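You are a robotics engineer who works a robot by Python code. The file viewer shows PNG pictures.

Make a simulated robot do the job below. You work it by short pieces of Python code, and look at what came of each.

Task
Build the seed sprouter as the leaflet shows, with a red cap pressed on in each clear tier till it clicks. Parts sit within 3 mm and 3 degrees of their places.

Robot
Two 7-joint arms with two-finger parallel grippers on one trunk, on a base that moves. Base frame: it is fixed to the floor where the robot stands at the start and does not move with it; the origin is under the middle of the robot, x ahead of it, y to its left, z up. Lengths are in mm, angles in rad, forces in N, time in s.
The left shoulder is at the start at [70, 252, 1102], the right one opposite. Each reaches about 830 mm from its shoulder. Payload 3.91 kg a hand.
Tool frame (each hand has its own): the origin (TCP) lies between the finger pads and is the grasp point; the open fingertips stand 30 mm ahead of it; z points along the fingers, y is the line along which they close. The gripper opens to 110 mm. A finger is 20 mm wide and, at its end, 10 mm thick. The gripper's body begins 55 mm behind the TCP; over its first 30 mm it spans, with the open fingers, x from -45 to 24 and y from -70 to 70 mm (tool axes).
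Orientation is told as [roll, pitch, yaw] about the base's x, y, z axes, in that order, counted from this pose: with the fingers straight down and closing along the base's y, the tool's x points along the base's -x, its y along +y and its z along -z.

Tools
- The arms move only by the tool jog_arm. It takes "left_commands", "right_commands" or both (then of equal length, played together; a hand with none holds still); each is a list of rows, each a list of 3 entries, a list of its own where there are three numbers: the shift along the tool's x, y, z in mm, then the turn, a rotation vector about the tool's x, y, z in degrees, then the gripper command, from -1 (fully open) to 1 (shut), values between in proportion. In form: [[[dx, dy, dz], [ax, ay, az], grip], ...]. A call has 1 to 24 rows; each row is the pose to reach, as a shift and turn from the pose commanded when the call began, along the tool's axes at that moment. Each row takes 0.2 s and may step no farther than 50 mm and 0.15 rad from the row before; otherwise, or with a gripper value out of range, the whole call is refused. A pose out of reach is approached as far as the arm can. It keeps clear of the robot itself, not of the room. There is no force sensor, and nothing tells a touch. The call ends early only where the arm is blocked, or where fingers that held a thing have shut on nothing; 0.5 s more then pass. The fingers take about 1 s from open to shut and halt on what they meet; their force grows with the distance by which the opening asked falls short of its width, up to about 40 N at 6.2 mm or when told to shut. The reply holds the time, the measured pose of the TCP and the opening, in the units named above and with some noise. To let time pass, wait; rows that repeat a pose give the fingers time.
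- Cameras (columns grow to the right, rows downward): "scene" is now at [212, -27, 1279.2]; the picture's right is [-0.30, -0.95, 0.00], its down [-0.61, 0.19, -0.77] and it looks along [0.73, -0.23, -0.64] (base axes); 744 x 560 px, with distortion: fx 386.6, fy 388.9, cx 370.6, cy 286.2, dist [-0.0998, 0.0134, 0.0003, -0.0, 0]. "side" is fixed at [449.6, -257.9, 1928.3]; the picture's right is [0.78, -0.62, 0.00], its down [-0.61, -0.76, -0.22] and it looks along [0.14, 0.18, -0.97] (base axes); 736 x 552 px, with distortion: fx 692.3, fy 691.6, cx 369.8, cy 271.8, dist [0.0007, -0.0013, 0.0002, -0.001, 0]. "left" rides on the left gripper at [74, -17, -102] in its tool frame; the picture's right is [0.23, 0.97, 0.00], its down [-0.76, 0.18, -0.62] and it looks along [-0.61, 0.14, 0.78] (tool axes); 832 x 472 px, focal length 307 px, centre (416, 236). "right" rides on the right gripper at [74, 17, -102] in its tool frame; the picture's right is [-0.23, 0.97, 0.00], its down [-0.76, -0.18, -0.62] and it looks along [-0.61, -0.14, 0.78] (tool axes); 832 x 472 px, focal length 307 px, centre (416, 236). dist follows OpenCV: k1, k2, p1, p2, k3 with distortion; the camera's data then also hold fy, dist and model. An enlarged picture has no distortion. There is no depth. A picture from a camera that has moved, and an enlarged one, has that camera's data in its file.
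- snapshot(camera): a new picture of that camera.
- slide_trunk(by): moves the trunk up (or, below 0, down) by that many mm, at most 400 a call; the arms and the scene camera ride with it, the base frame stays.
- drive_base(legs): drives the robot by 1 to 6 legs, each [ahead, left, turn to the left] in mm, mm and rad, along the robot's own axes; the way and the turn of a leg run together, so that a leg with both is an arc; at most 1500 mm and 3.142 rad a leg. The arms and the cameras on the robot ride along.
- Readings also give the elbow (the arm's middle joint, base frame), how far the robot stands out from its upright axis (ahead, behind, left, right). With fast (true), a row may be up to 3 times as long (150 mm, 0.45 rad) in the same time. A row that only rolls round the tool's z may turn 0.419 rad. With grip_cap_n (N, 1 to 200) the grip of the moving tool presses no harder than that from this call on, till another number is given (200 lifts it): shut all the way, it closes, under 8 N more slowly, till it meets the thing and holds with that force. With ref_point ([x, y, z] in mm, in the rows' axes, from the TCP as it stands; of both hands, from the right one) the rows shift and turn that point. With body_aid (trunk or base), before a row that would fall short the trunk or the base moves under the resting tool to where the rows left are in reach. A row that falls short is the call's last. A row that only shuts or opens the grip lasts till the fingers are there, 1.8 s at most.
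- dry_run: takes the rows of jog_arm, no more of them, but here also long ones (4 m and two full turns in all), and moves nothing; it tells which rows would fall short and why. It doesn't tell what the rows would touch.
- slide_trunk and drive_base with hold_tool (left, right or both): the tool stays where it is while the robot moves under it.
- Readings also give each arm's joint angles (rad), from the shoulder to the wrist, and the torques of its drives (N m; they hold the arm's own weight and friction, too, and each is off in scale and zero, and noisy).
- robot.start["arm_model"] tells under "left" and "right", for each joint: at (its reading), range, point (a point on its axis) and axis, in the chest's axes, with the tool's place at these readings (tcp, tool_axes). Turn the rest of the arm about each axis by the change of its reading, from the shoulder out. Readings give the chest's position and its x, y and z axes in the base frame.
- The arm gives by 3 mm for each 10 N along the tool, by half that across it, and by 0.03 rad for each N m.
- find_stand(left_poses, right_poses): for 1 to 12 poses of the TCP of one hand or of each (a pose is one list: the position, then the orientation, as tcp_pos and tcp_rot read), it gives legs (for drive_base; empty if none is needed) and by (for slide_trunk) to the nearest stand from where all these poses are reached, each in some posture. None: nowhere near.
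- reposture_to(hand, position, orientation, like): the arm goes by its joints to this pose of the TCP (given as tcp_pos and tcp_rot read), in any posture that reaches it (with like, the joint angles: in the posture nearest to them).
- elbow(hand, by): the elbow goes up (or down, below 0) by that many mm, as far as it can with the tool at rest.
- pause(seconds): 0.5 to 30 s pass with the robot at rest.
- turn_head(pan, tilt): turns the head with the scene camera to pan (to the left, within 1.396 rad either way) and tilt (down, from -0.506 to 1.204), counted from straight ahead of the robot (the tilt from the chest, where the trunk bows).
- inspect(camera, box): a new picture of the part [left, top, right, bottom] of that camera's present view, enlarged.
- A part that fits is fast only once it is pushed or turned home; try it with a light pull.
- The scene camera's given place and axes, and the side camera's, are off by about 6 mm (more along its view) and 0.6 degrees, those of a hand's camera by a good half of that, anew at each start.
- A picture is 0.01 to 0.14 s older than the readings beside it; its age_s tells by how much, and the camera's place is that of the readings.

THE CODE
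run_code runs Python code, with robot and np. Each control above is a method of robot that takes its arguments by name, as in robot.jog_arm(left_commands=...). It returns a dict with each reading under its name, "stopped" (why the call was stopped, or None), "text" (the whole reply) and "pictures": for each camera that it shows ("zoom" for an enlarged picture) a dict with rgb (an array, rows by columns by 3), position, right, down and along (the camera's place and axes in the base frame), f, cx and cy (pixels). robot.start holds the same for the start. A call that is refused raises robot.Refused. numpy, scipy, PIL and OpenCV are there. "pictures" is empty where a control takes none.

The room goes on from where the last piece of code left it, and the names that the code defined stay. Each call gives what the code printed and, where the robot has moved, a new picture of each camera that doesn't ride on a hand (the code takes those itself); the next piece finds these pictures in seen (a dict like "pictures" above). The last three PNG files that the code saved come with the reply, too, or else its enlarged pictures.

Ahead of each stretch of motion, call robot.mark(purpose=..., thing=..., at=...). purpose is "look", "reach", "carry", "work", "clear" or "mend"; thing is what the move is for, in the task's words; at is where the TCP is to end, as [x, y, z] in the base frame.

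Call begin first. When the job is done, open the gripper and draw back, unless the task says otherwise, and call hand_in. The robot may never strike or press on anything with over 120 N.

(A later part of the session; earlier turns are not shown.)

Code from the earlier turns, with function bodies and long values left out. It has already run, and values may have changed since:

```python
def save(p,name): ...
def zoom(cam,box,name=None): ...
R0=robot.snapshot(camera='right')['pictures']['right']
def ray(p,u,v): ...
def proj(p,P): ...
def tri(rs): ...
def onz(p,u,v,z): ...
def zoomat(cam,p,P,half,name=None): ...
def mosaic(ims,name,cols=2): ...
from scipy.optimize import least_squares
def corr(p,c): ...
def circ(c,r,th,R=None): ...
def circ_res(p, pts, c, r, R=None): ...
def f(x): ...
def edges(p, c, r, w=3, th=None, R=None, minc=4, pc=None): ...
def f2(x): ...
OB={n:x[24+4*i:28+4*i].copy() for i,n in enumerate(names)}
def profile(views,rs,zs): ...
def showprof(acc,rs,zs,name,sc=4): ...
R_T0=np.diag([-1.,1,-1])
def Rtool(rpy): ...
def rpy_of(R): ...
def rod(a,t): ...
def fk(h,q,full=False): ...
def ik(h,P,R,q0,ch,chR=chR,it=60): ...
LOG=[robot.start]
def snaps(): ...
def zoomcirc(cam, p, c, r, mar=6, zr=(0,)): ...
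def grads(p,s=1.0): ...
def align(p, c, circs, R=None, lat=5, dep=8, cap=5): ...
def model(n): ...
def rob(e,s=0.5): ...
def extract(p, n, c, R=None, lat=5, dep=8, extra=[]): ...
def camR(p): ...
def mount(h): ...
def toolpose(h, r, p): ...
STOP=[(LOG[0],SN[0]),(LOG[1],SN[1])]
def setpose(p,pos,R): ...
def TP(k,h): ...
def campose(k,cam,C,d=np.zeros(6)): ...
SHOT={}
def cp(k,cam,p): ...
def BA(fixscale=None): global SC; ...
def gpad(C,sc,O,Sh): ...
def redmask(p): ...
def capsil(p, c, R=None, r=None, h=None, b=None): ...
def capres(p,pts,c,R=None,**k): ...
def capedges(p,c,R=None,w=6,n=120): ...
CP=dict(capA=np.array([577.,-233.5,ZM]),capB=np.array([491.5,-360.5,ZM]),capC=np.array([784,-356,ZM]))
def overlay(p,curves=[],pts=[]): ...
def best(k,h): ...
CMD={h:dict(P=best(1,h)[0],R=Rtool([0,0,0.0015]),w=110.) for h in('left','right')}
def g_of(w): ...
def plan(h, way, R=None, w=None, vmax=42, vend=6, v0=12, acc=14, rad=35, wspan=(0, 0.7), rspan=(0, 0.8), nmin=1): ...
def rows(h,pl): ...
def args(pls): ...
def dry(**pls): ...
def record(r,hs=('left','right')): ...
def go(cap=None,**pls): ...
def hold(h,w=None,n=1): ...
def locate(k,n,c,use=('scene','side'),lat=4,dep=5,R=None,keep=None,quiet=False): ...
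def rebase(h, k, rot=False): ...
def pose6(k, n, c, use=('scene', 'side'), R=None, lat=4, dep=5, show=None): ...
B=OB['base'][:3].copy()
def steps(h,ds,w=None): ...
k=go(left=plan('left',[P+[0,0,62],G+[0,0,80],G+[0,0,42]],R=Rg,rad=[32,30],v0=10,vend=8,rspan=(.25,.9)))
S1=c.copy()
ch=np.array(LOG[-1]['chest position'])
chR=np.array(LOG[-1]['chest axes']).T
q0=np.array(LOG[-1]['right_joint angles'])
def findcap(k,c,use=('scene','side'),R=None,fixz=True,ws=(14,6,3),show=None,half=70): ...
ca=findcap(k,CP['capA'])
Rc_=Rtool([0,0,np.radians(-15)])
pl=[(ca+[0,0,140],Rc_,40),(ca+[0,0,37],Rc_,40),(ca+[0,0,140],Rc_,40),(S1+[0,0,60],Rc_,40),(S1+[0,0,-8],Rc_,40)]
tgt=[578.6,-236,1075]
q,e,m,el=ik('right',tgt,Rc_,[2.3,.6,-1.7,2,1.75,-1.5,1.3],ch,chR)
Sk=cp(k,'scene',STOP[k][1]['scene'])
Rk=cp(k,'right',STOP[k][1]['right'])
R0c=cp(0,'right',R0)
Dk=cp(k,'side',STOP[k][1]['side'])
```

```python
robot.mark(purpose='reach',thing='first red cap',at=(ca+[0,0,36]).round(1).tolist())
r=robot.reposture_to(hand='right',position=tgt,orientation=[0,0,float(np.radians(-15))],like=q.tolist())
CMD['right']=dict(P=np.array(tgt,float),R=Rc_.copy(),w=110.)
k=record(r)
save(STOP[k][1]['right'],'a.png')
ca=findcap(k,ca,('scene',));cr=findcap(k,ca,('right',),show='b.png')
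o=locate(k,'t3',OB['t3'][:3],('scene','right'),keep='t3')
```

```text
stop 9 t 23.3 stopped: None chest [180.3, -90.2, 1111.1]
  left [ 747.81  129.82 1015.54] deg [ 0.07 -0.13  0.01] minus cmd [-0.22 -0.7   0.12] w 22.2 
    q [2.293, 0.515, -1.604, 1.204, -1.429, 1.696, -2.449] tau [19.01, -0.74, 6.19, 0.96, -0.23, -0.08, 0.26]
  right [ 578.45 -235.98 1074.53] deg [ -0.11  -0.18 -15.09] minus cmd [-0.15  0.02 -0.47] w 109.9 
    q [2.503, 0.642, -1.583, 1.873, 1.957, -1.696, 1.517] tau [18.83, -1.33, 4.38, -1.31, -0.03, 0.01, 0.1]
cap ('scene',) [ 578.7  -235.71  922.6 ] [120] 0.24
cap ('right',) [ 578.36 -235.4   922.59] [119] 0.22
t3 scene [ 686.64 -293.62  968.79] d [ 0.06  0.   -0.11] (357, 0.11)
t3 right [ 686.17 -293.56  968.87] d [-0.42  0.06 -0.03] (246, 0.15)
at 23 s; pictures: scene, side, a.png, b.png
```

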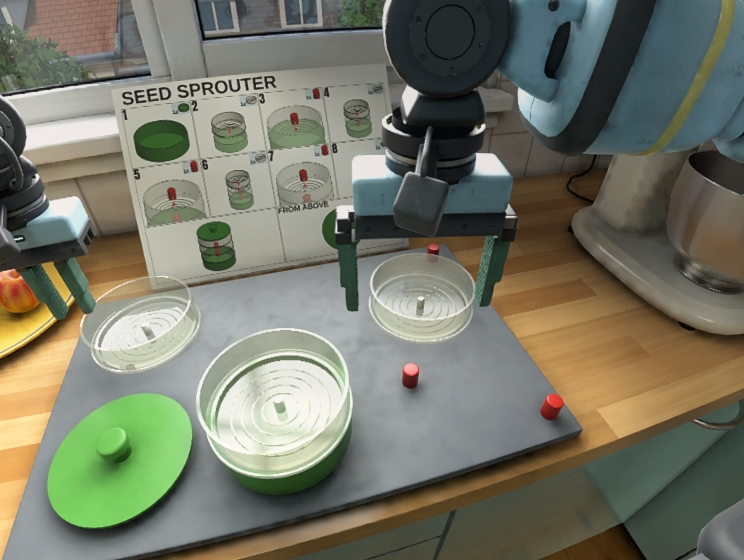

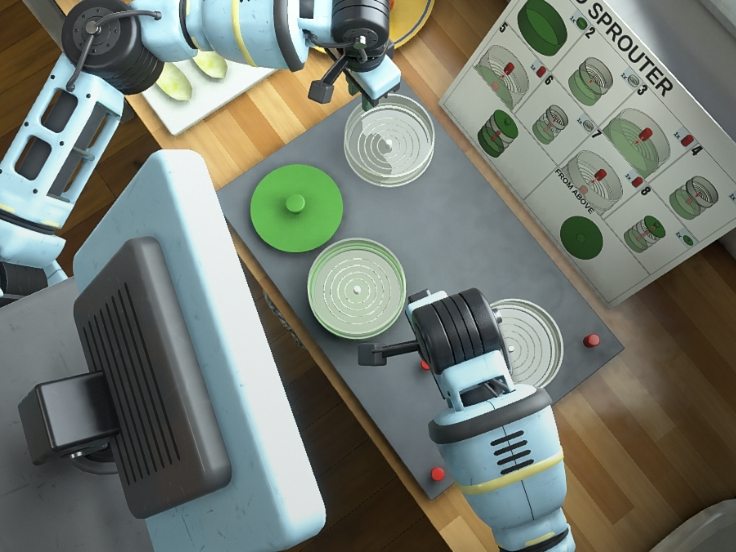

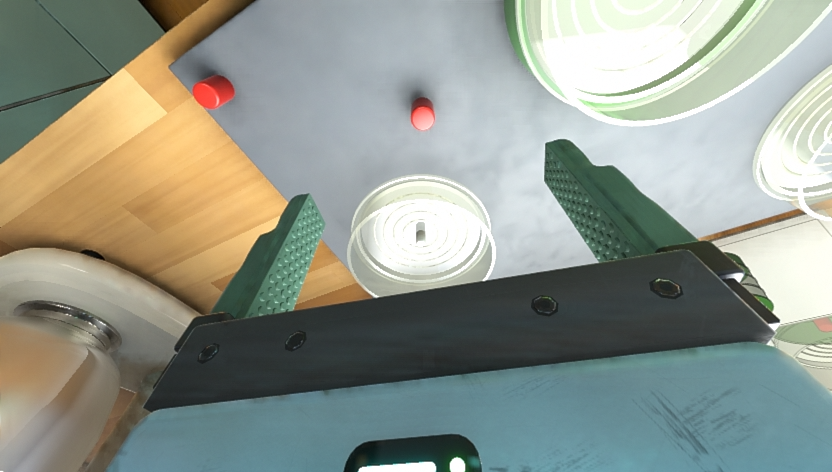

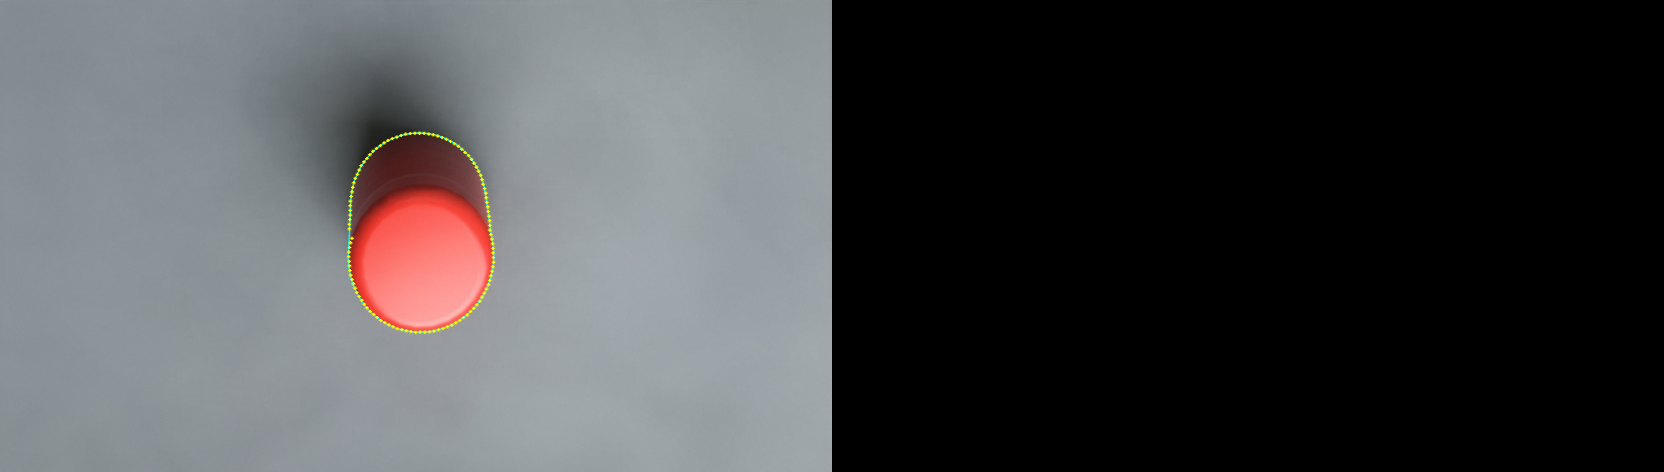

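```python
G=np.array([ca[0],ca[1],922.8+37.3])
k=go(right=plan('right',[G],w=34,wspan=(0,.3),v0=4,acc=7,vmax=26,vend=5))
cs=findcap(k,ca,('scene',));cr=findcap(k,ca,('right',),show='a.png')
P,R=TP(k,'right');print('cap foot in tool',R.T@(cr-P))
```

```text
stop 10 t 25.3 stopped: None chest [180.5, -90.2, 1111.0]
  right [ 580.18 -235.64  960.29] deg [ -0.11  -0.19 -15.02] minus cmd [1.48 0.07 0.19] w 34.2 
    q [2.325, 0.67, -1.698, 1.988, 1.744, -1.517, 1.566] tau [18.49, -1.38, 4.88, -0.27, -0.03, 0.12, 0.11]
cap ('scene',) [ 578.65 -235.67  922.59] [93] 0.22
cap ('right',) [ 578.94 -235.17  922.61] [92] 0.28
cap foot in tool [ 1.44  0.21 37.67]
at 25 s; pictures: scene, side, a.png
```

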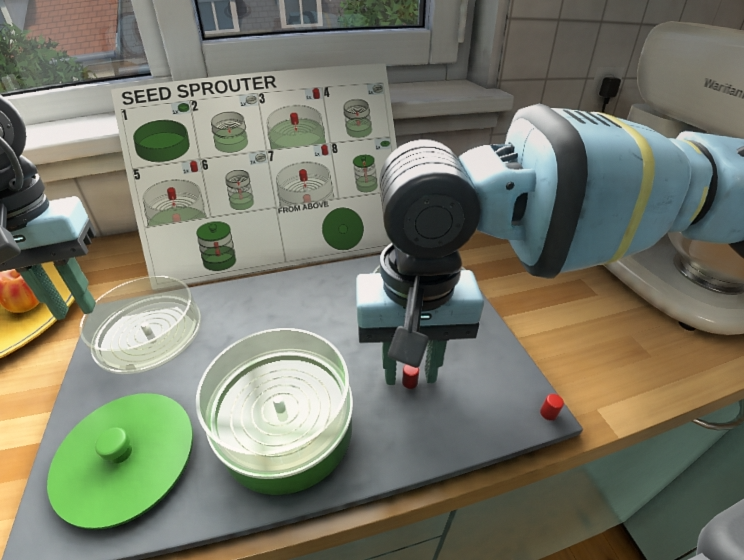

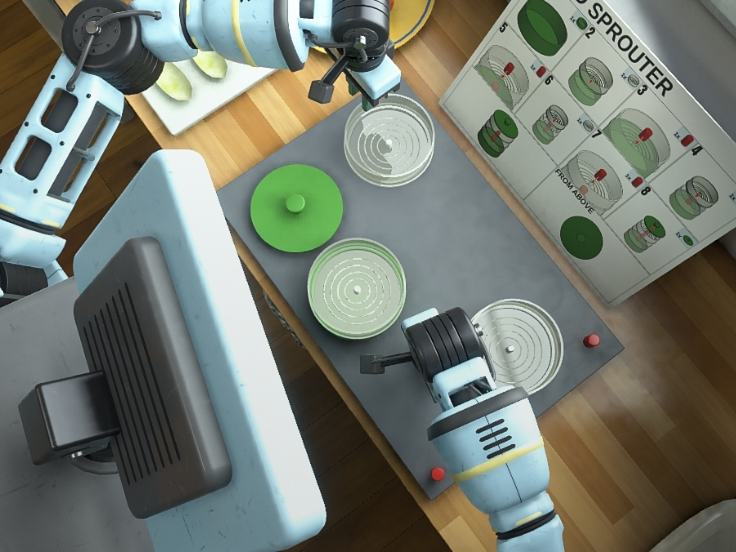

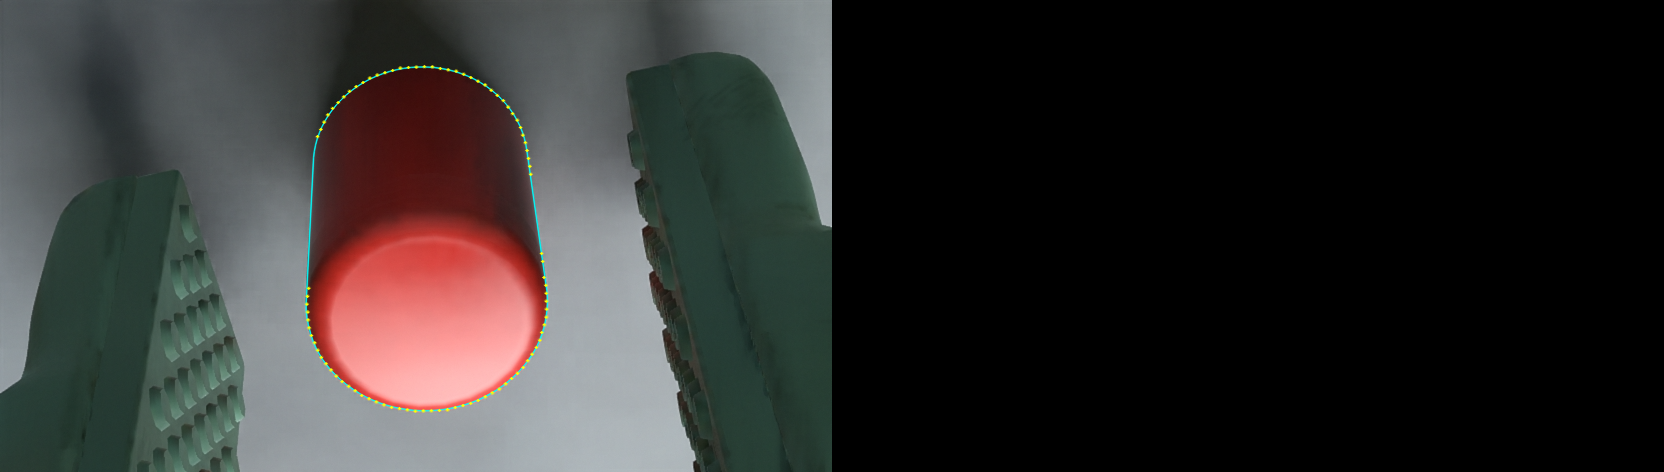

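```python
k=go(right=hold('right',w=0))
cs=findcap(k,ca,('scene',),ws=(6,3),show='b.png');cr=findcap(k,ca,('right',),show='a.png')
P,R=TP(k,'right');capin=R.T@(cr-P);print('cap foot in tool',capin)
BOXR=[350,110,490,190]
REF=zoom('right',[325,100,525,214],'c.png')
```

```text
stop 11 t 25.9 stopped: None chest [180.4, -90.2, 1111.0]
  right [ 580.08 -235.39  960.24] deg [ -0.11  -0.19 -15.01] minus cmd [1.38 0.32 0.14] w 16.8 
    q [2.323, 0.67, -1.698, 1.99, 1.744, -1.517, 1.566] tau [19.44, -0.58, 4.67, -0.33, 0.1, 0.07, 0.03]
cap ('scene',) [ 578.75 -235.66  922.59] [55] 0.19
cap ('right',) [ 578.84 -235.09  922.76] [72] 0.23
cap foot in tool [ 1.4   0.04 37.47]
at 26 s; pictures: scene, side, b.png, a.png, c.png
```

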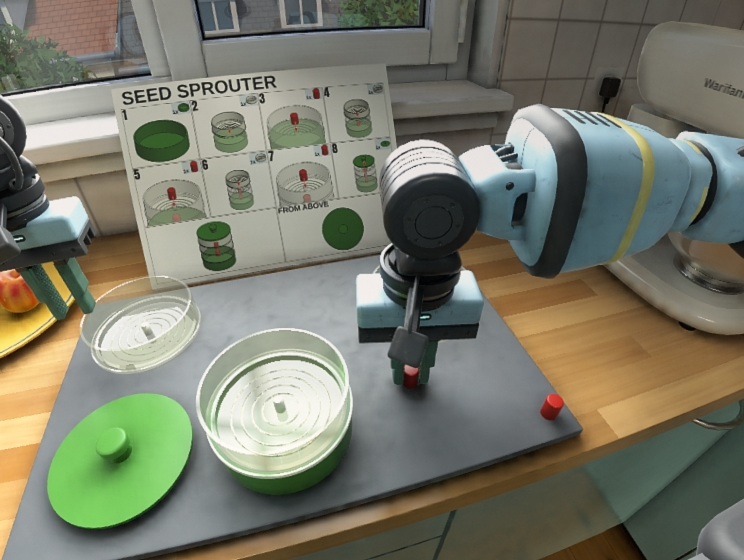

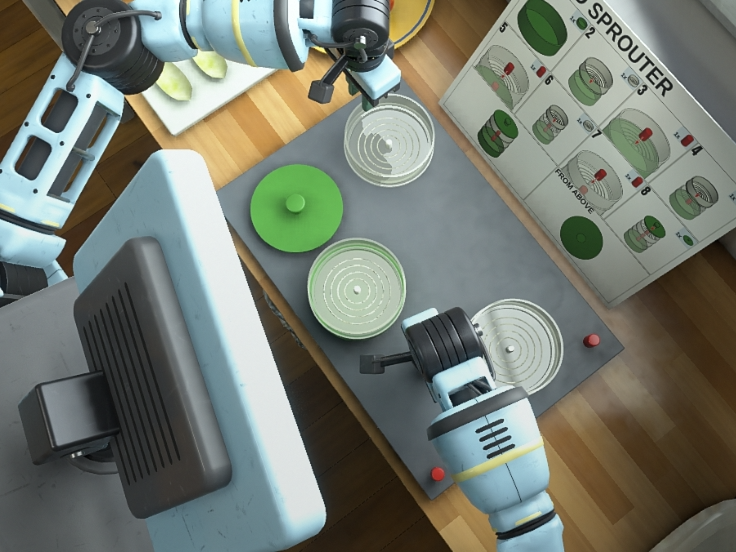

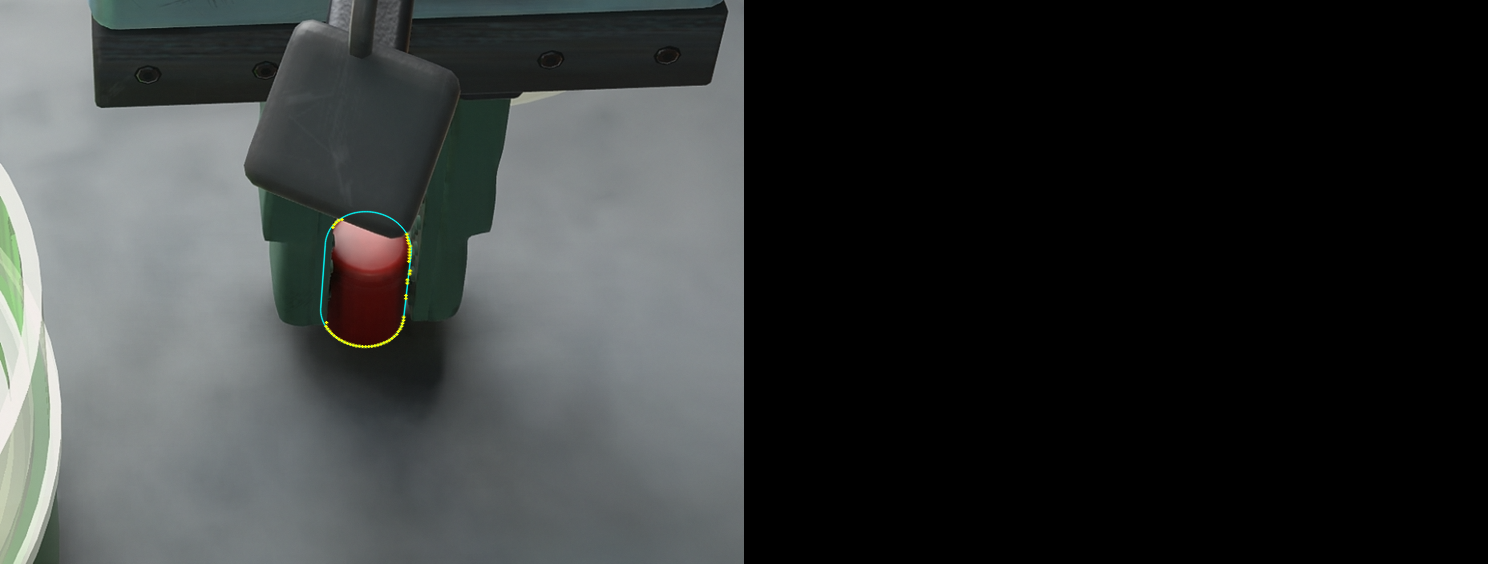

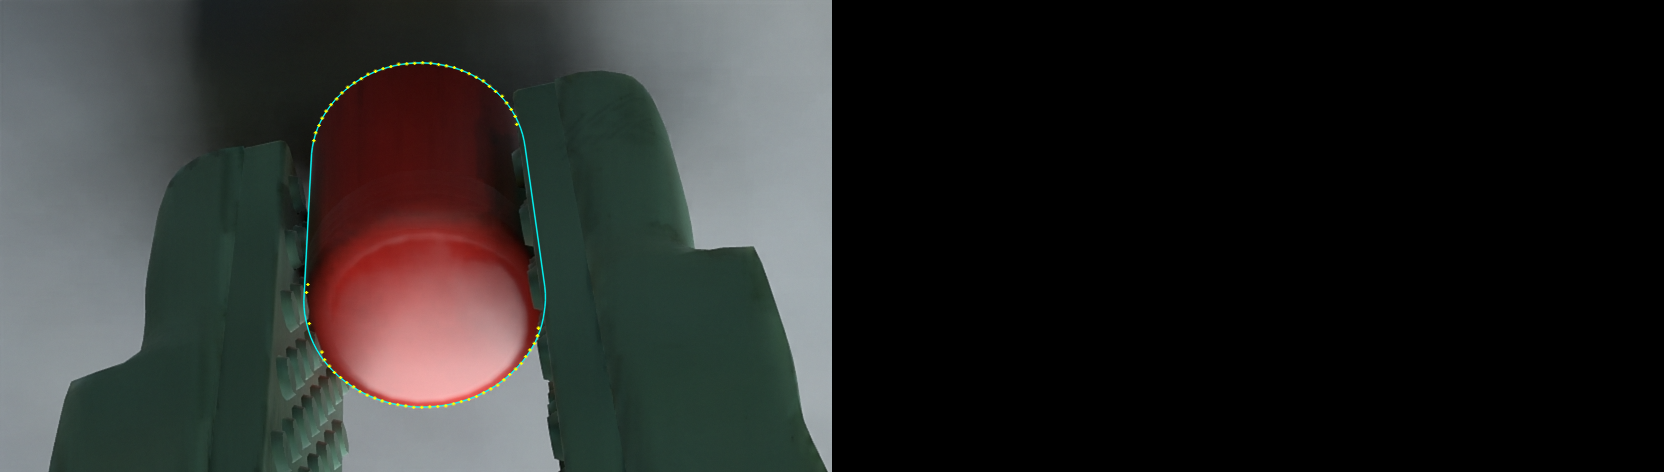

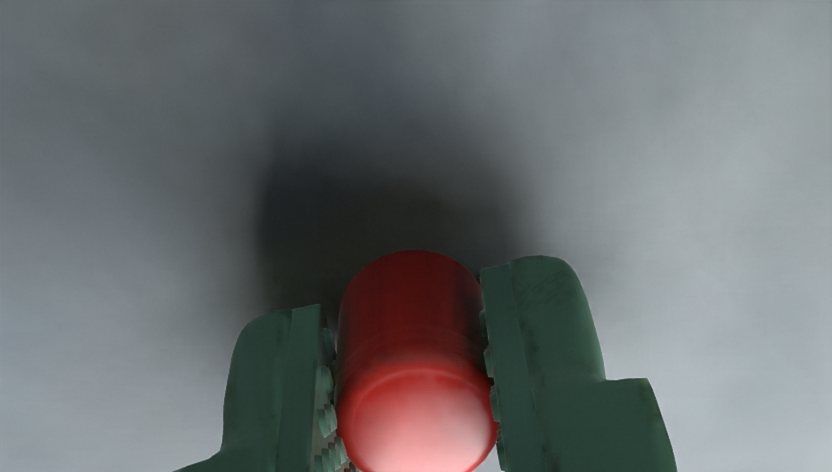

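```python
capin=np.array([1.4,0.04,37.5])
CMD['right']['P']=np.array([cs[0],cs[1],922.7])-CMD['right']['R']@capin
P=CMD['right']['P'];T=S1+[0,0,-26+5]-Rc_@capin;zt=S1[2]+37.5+26
robot.mark(purpose='carry',thing='first red cap onto the stub of the first tier',at=(T-[0,0,21]).round(1).tolist())
k=go(right=plan('right',[[P[0],P[1],zt],[T[0],T[1],zt],T],rad=[45,35],v0=8,vmax=36,vend=5))
def capstate(k,S,show='a.png'):
    # cap against the stub, from the hand camera and the scene camera
    P,R=TP(k,'right');c,Rt=pose6(k,'t',S,lat=2,dep=3)
    o=locate(k,'t',c,('right',),lat=2.5,dep=3,R=Rt);dlt=c-o['right'][2]
    SHOT[k,'right']=np.r_[SHOT.get((k,'right'),np.zeros(6))[:3]+dlt,0,0,0];P,R=best(k,'right')
    f0=P+R@capin;Rcap=R@R_T0
    print('TCP',P,'minus cmd',P-CMD['right']['P'],'| foot by grip, from floor centre',f0-c+[0,0,42])
    f=findcap(k,f0,('right','scene'),R=Rcap,fixz=False,ws=(14,6,3),show=show)
    print('foot seen, from floor centre',f-c+[0,0,42],'in tool',R.T@(f-P),'| tier moved',c-S)
    return c,f
c,f=capstate(k,S1)
save(STOP[k][1]['right'],'b.png')
```

```text
stop 12 t 28.3 stopped: None chest [179.7, -87.5, 1112.4]
  right [ 561.02  -91.86 1017.12] deg [ -0.06  -0.24 -15.09] minus cmd [-2.72  1.27 -0.16] w 16.5 
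    q [2.421, 0.258, -1.632, 1.766, 1.888, -1.538, 1.758] tau [19.84, 2.85, 4.39, -0.99, 0.07, 0.09, 0.08]
t ('scene', 'side') centre [ 562.41  -92.75 1000.87] tilt deg [0.02 0.04] n 448 med 0.18
t right [ 562.1   -92.37 1001.37] d [-0.31  0.38  0.5 ] (279, 0.17)
TCP [ 561.32  -92.24 1016.62] minus cmd [-2.41  0.88 -0.65] | foot by grip, from floor centre [-2.28  0.83 20.24]
cap ('right', 'scene') [560.16 -91.96 979.19] [70, 69] 0.32
foot seen, from floor centre [-2.24  0.79 20.32] in tool [ 1.35  0.01 37.43] | tier moved [ 0.01 -0.03  0.1 ]
at 28 s; pictures: scene, side, a.png, b.png
```

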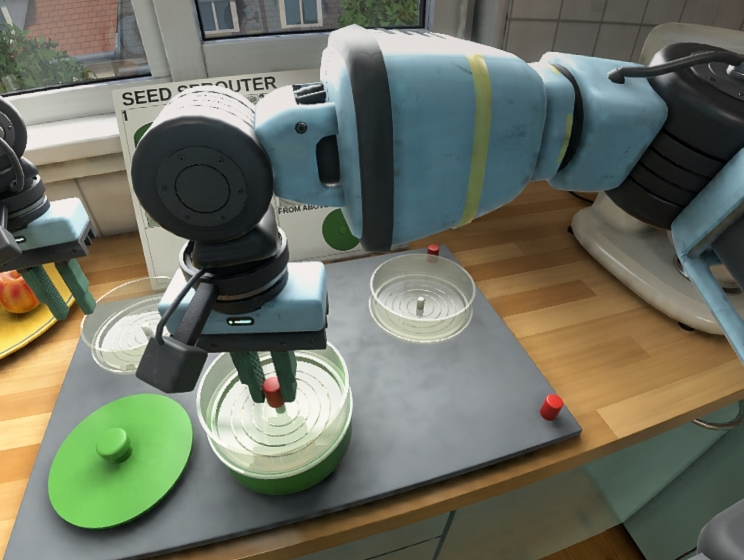

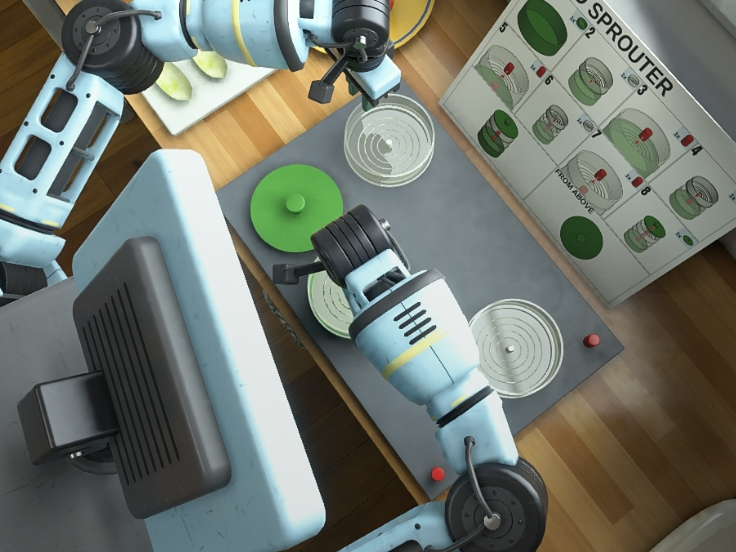

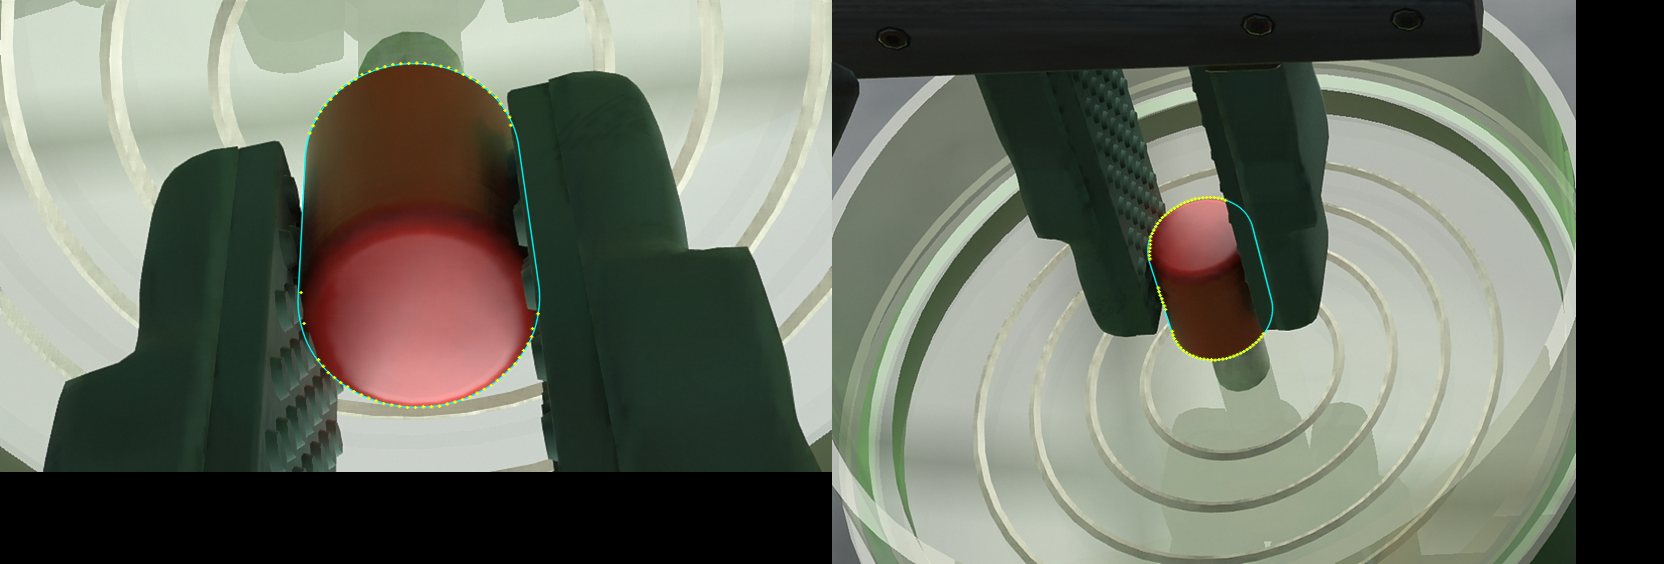

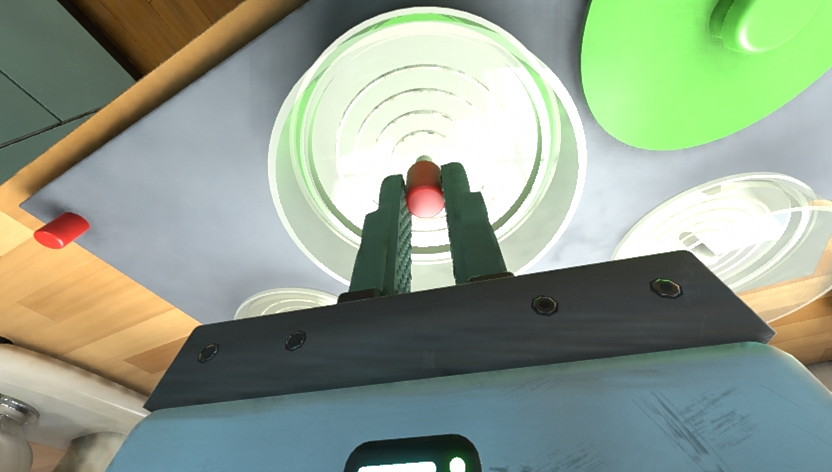

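```python
k=go(right=steps('right',[[1.5,-.55,-1],[2.1,-.75,-3]]))
c,f=capstate(k,S1)
```

```text
stop 13 t 29.0 stopped: None chest [179.7, -87.5, 1112.4]
  right [ 562.64  -93.08 1014.07] deg [ -0.08  -0.25 -15.02] minus cmd [-3.19  0.79 -0.2 ] w 16.5 
    q [2.416, 0.258, -1.635, 1.761, 1.883, -1.536, 1.751] tau [20.0, 2.77, 4.53, -0.77, 0.04, 0.12, 0.12]
t ('scene', 'side') centre [ 562.41  -92.72 1000.79] tilt deg [0.01 0.01] n 459 med 0.18
t right [ 561.24  -92.77 1001.03] d [-1.16 -0.06  0.24] (281, 0.17)
TCP [ 563.8   -93.03 1013.84] minus cmd [-2.03  0.85 -0.44] | foot by grip, from floor centre [ 0.2  -0.   17.54]
cap ('right', 'scene') [562.6  -92.74 976.45] [68, 62] 0.18
foot seen, from floor centre [ 0.2  -0.02 17.66] in tool [ 1.4   0.02 37.38] | tier moved [0.02 0.   0.02]
at 29 s; pictures: scene, side, a.png
```

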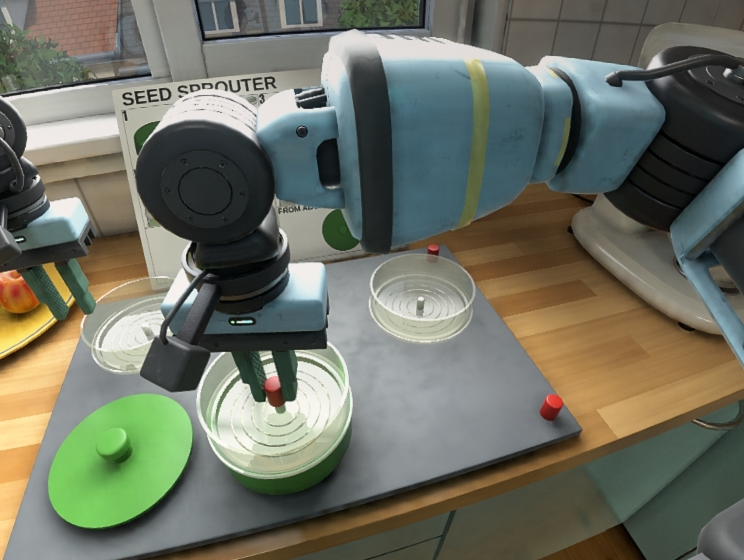

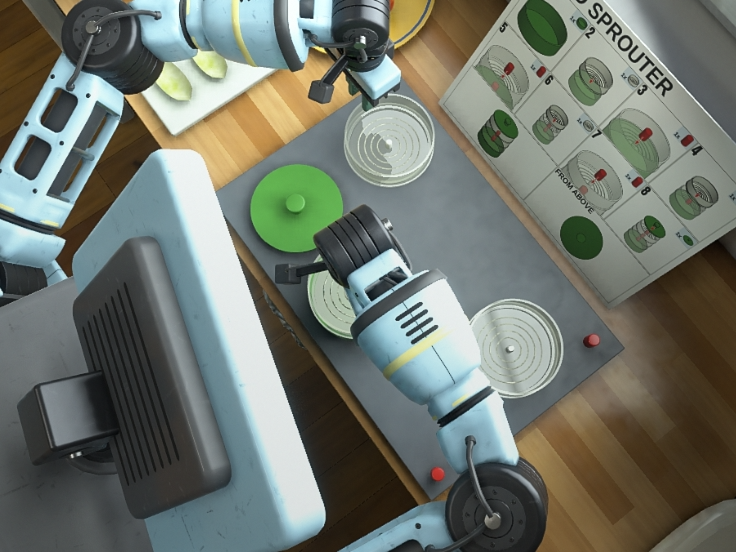

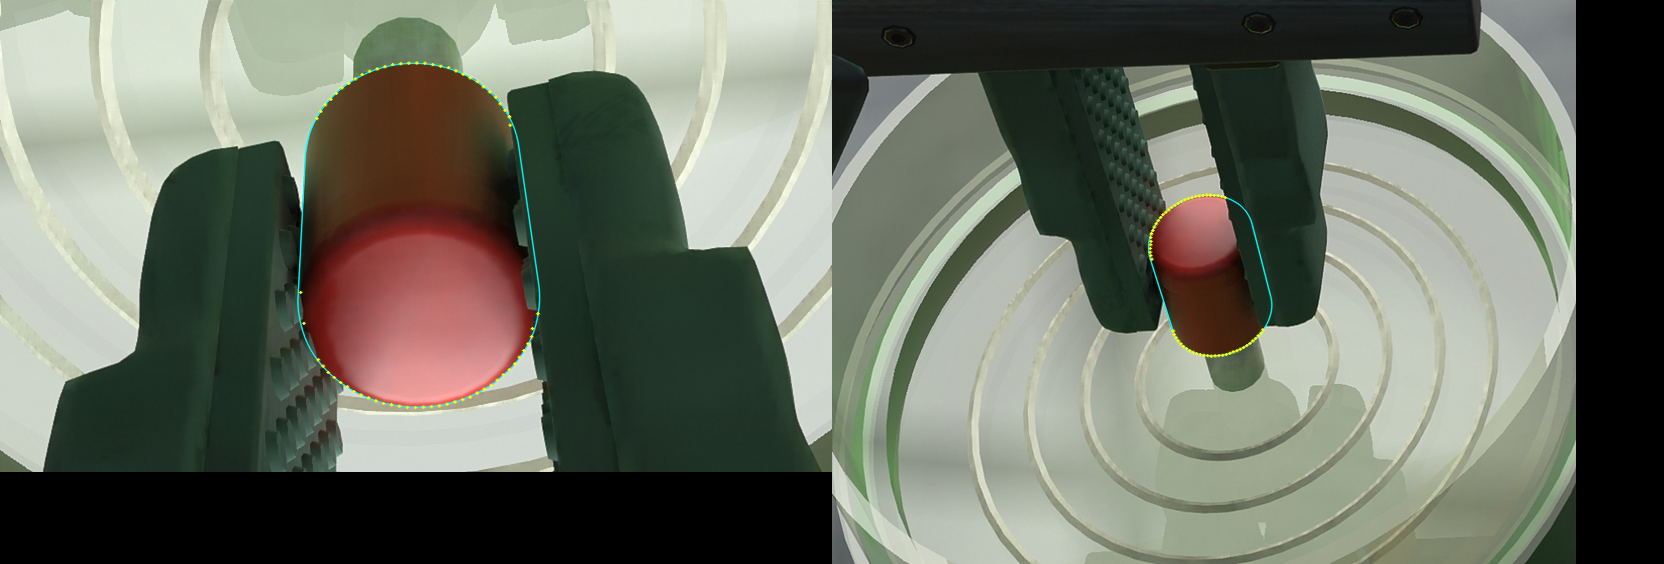

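```python
robot.mark(purpose='work',thing='first red cap: press on till it clicks',at=(best(k,'right')[0]-[0,0,17.6]).round(1).tolist())
k=go(right=steps('right',[[-.1,0,-d] for d in(3,6,9,12,15,17.5,19.6)]))
c,f=capstate(k,S1)
```

```text
stop 14 t 30.6 stopped: None chest [179.3, -87.6, 1112.5]
  right [564.67 -92.62 996.36] deg [ -0.03  -0.24 -15.08] minus cmd [-1.06  1.25  1.68] w 16.5 
    q [2.386, 0.258, -1.655, 1.773, 1.848, -1.513, 1.759] tau [17.07, 1.83, 3.35, -0.29, -0.04, 0.25, 0.05]
t ('scene', 'side') centre [ 563.23  -92.49 1000.74] tilt deg [-0.03  0.1 ] n 373 med 0.17
t right [ 563.47  -92.25 1000.96] d [0.23 0.24 0.23] (244, 0.19)
TCP [564.44 -92.86 996.13] minus cmd [-1.3   1.01  1.46] | foot by grip, from floor centre [ 0.01 -0.03 -0.11]
cap ('right', 'scene') [563.28 -92.55 958.71] [69, 73] 0.37
foot seen, from floor centre [ 0.04 -0.06 -0.02] in tool [ 1.35  0.02 37.41] | tier moved [ 0.84  0.23 -0.04]
at 31 s; pictures: scene, side, a.png
```

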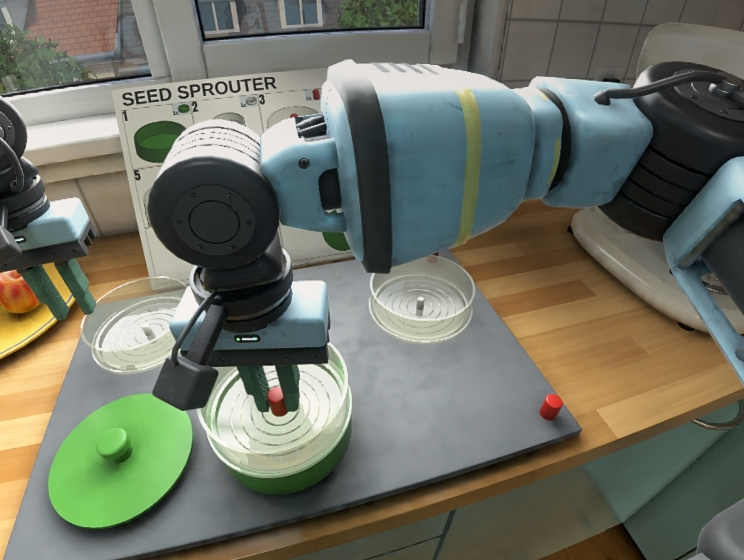

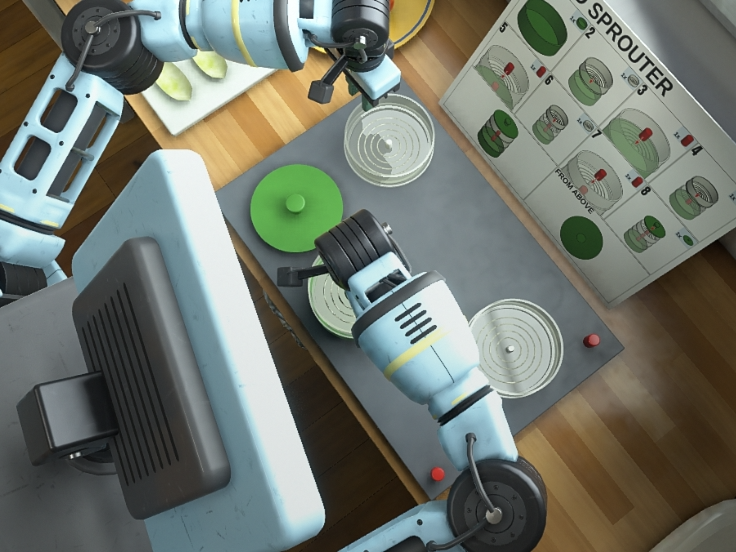

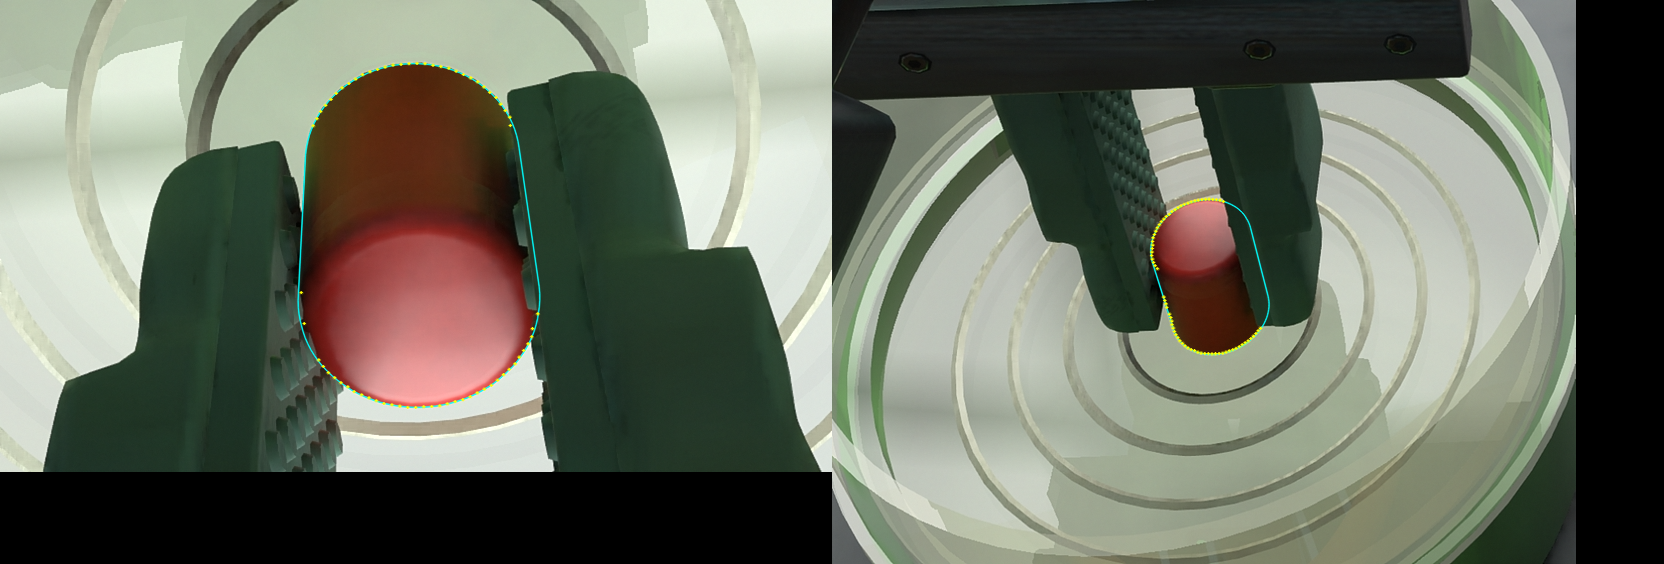

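```python
S1=c.copy()
k=go(right=steps('right',[[0,0,d] for d in(-2.5,-4.5,-4.5,-1.5,2.5,5)]))
c,f=capstate(k,S1+[0,0,1.5])
print('tier lifted by',c[2]-S1[2])
```

```text
stop 15 t 32.3 stopped: None chest [179.7, -87.5, 1112.3]
  right [563.51 -92.2  998.79] deg [ -0.16  -0.19 -15.05] minus cmd [-2.23  1.67 -0.88] w 16.5 
    q [2.388, 0.258, -1.648, 1.773, 1.852, -1.518, 1.759] tau [21.4, 2.6, 5.02, -1.26, 0.22, -0.02, 0.03]
t ('scene', 'side') centre [ 563.19  -92.53 1002.98] tilt deg [-0.08  0.12] n 376 med 0.18
t right [ 562.26  -91.85 1003.4 ] d [-0.93  0.68  0.42] (245, 0.17)
TCP [564.44 -92.88 998.37] minus cmd [-1.3   0.99 -1.3 ] | foot by grip, from floor centre [-0.   -0.08 -0.11]
cap ('right', 'scene') [563.2  -92.63 961.  ] [67, 73] 0.47
foot seen, from floor centre [ 0.02 -0.1   0.02] in tool [ 1.38  0.02 37.37] | tier moved [-0.05 -0.04  0.75]
tier lifted by 2.245641808373307
at 32 s; pictures: scene, side, a.png
```

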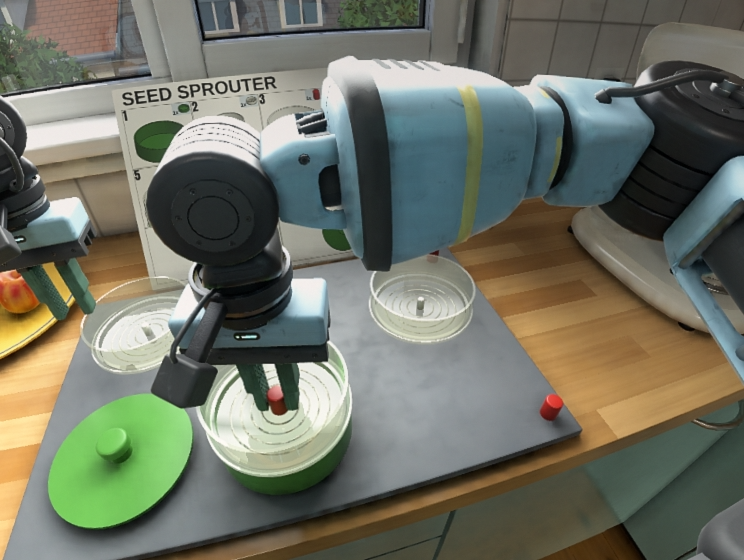

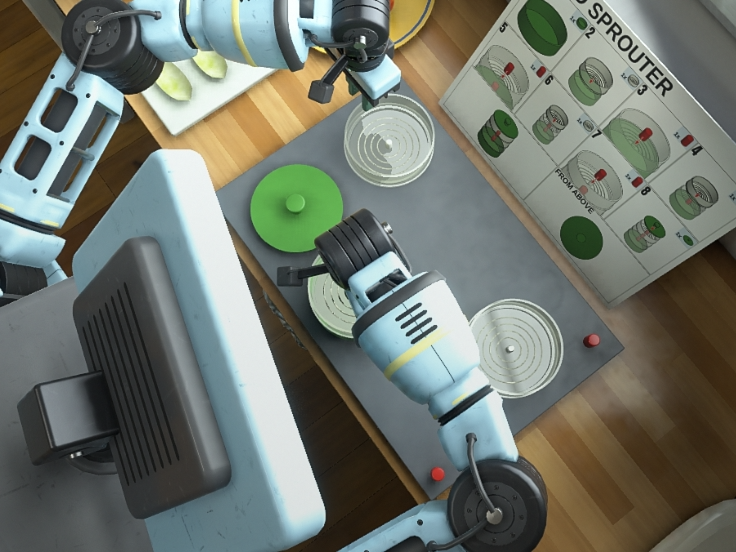

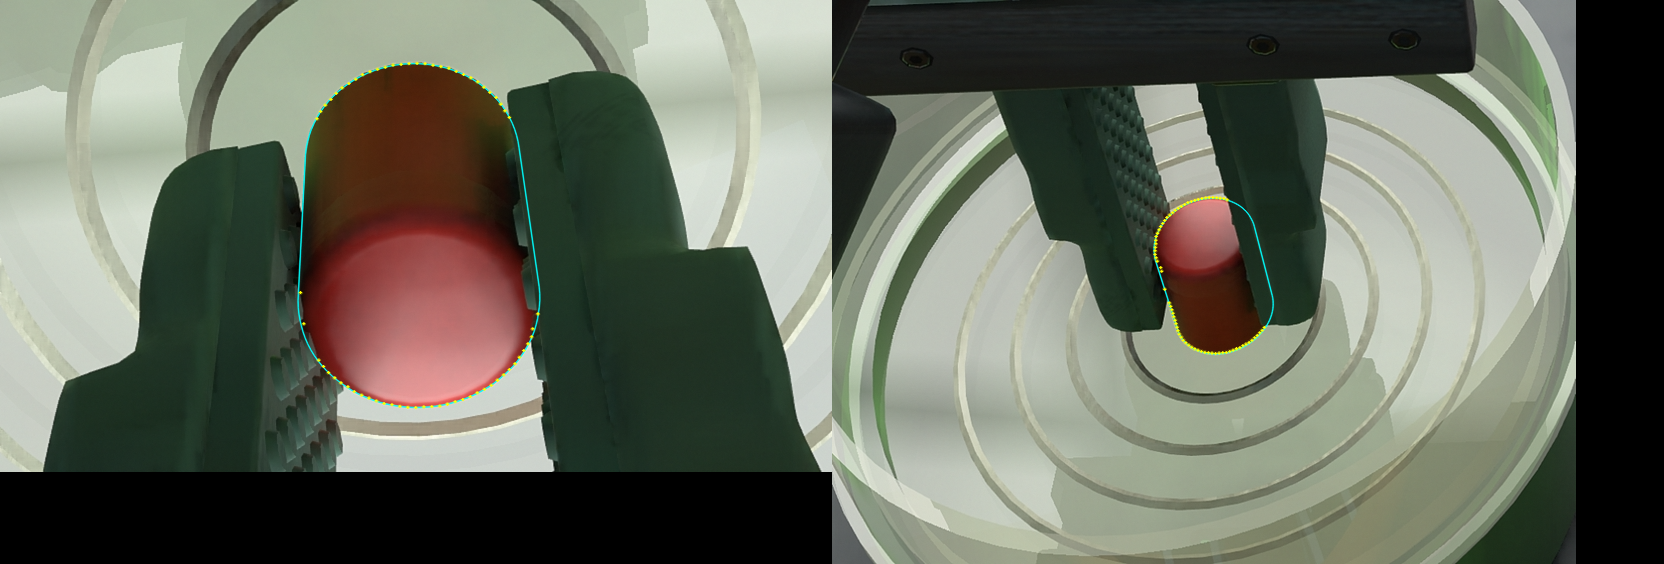

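```python
o=locate(k,'t1',OB['t1'][:3],('side','left'))
cb=findcap(k,CP['capB'])
rebase('right',k)
k=go(right=steps('right',[[-.3,0,-2],[-.4,0,-3.3]])+steps('right',[[-.4,0,-3.3]],w=34))
CMD['right']['P'][2]+=0.8
P=CMD['right']['P'];GB=np.array([cb[0],cb[1],960.1])
plr=plan('right',[P+[0,0,72],GB+[0,0,100],GB+[0,0,32]],rad=[30,45],v0=10,vend=8)
G=OB['t1'][:3]+66.1*CMD['left']['R'][:,1]+[0,0,4.5]
pll=plan('left',[G],v0=6,vmax=14,vend=5);pll=hold('left',n=len(plr)-len(pll))+pll
d=robot.dry_run(**args(dict(right=plr,left=pll)));print(d['text'])
if 'every row is in reach' in d['text'] and np.linalg.norm(o['side'][2][:2]-OB['t1'][:2])<1.5 and LOG[-1]['right_grip_width']>30:
    robot.mark(purpose='reach',thing='second red cap (right hand) and second clear tier (left hand)',at=(GB+[0,0,32]).round(1).tolist())
    k=go(right=plr,left=pll)
    c,Rt=pose6(k,'t',S1,show='a.png');S1=c.copy();print(S1-B)
    f=findcap(k,S1-[0,0,42],fixz=False,ws=(6,3));print(f-S1)
    o=locate(k,'t1',OB['t1'][:3],('scene','side','left'));P,R=TP(k,'left');print('tier in tool',R.T@(o['left'][2]-P))
```

```text
t1 side [748.09  64.53 968.76] d [ 0.06  0.12 -0.16] (333, 0.12)
t1 left [748.72  63.74 969.4 ] d [ 0.69 -0.68  0.48] (254, 0.25)
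cap ('scene', 'side') [ 493.04 -362.61  922.72] [120, 120] 0.17
stop 16 t 33.1 stopped: None chest [179.7, -87.4, 1112.4]
  right [563.56 -93.15 996.43] deg [ -0.13  -0.25 -15.06] minus cmd [-0.47 -0.27  1.36] w 33.4 
    q [2.382, 0.26, -1.651, 1.778, 1.847, -1.515, 1.763] tau [20.24, 1.09, 4.98, -1.32, 0.11, 0.09, 0.09]
every row is in reach
stop 17 t 36.0 stopped: None chest [179.7, -87.5, 1111.9]
  right [ 492.84 -362.85  992.34] deg [ -0.15  -0.25 -15.12] minus cmd [-0.2  -0.24  0.24] w 33.4 
    q [2.402, 1.164, -1.625, 2.334, 1.819, -1.656, 1.442] tau [12.05, -4.04, 3.75, -0.74, 0.06, 0.14, 0.11]
  left [747.25 130.36 973.49] deg [ 0.1  -0.11  0.03] minus cmd [-0.78 -0.16  0.07] w 22.2 
    q [2.227, 0.534, -1.621, 1.244, -1.466, 1.628, -2.433] tau [18.28, -0.02, 6.21, 1.01, -0.24, -0.23, 0.22]
t ('scene', 'side') centre [ 562.26  -93.04 1000.78] tilt deg [ 0.01 -0.01] n 698 med 0.15
[-0.04 -0.23 37.92]
cap ('scene', 'side') [562.36 -93.01 958.72] [120, 118] 0.24
[  0.1    0.03 -42.05]
t1 scene [747.97  64.46 968.91] d [-0.05  0.05 -0.01] (331, 0.1)
t1 side [748.07  64.52 968.82] d [ 0.04  0.1  -0.1 ] (318, 0.13)
t1 left [747.95  63.85 969.26] d [-0.08 -0.57  0.34] (203, 0.23)
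tier in tool [ -0.66 -66.52   4.11]
at 36 s; pictures: scene, side, a.png
```

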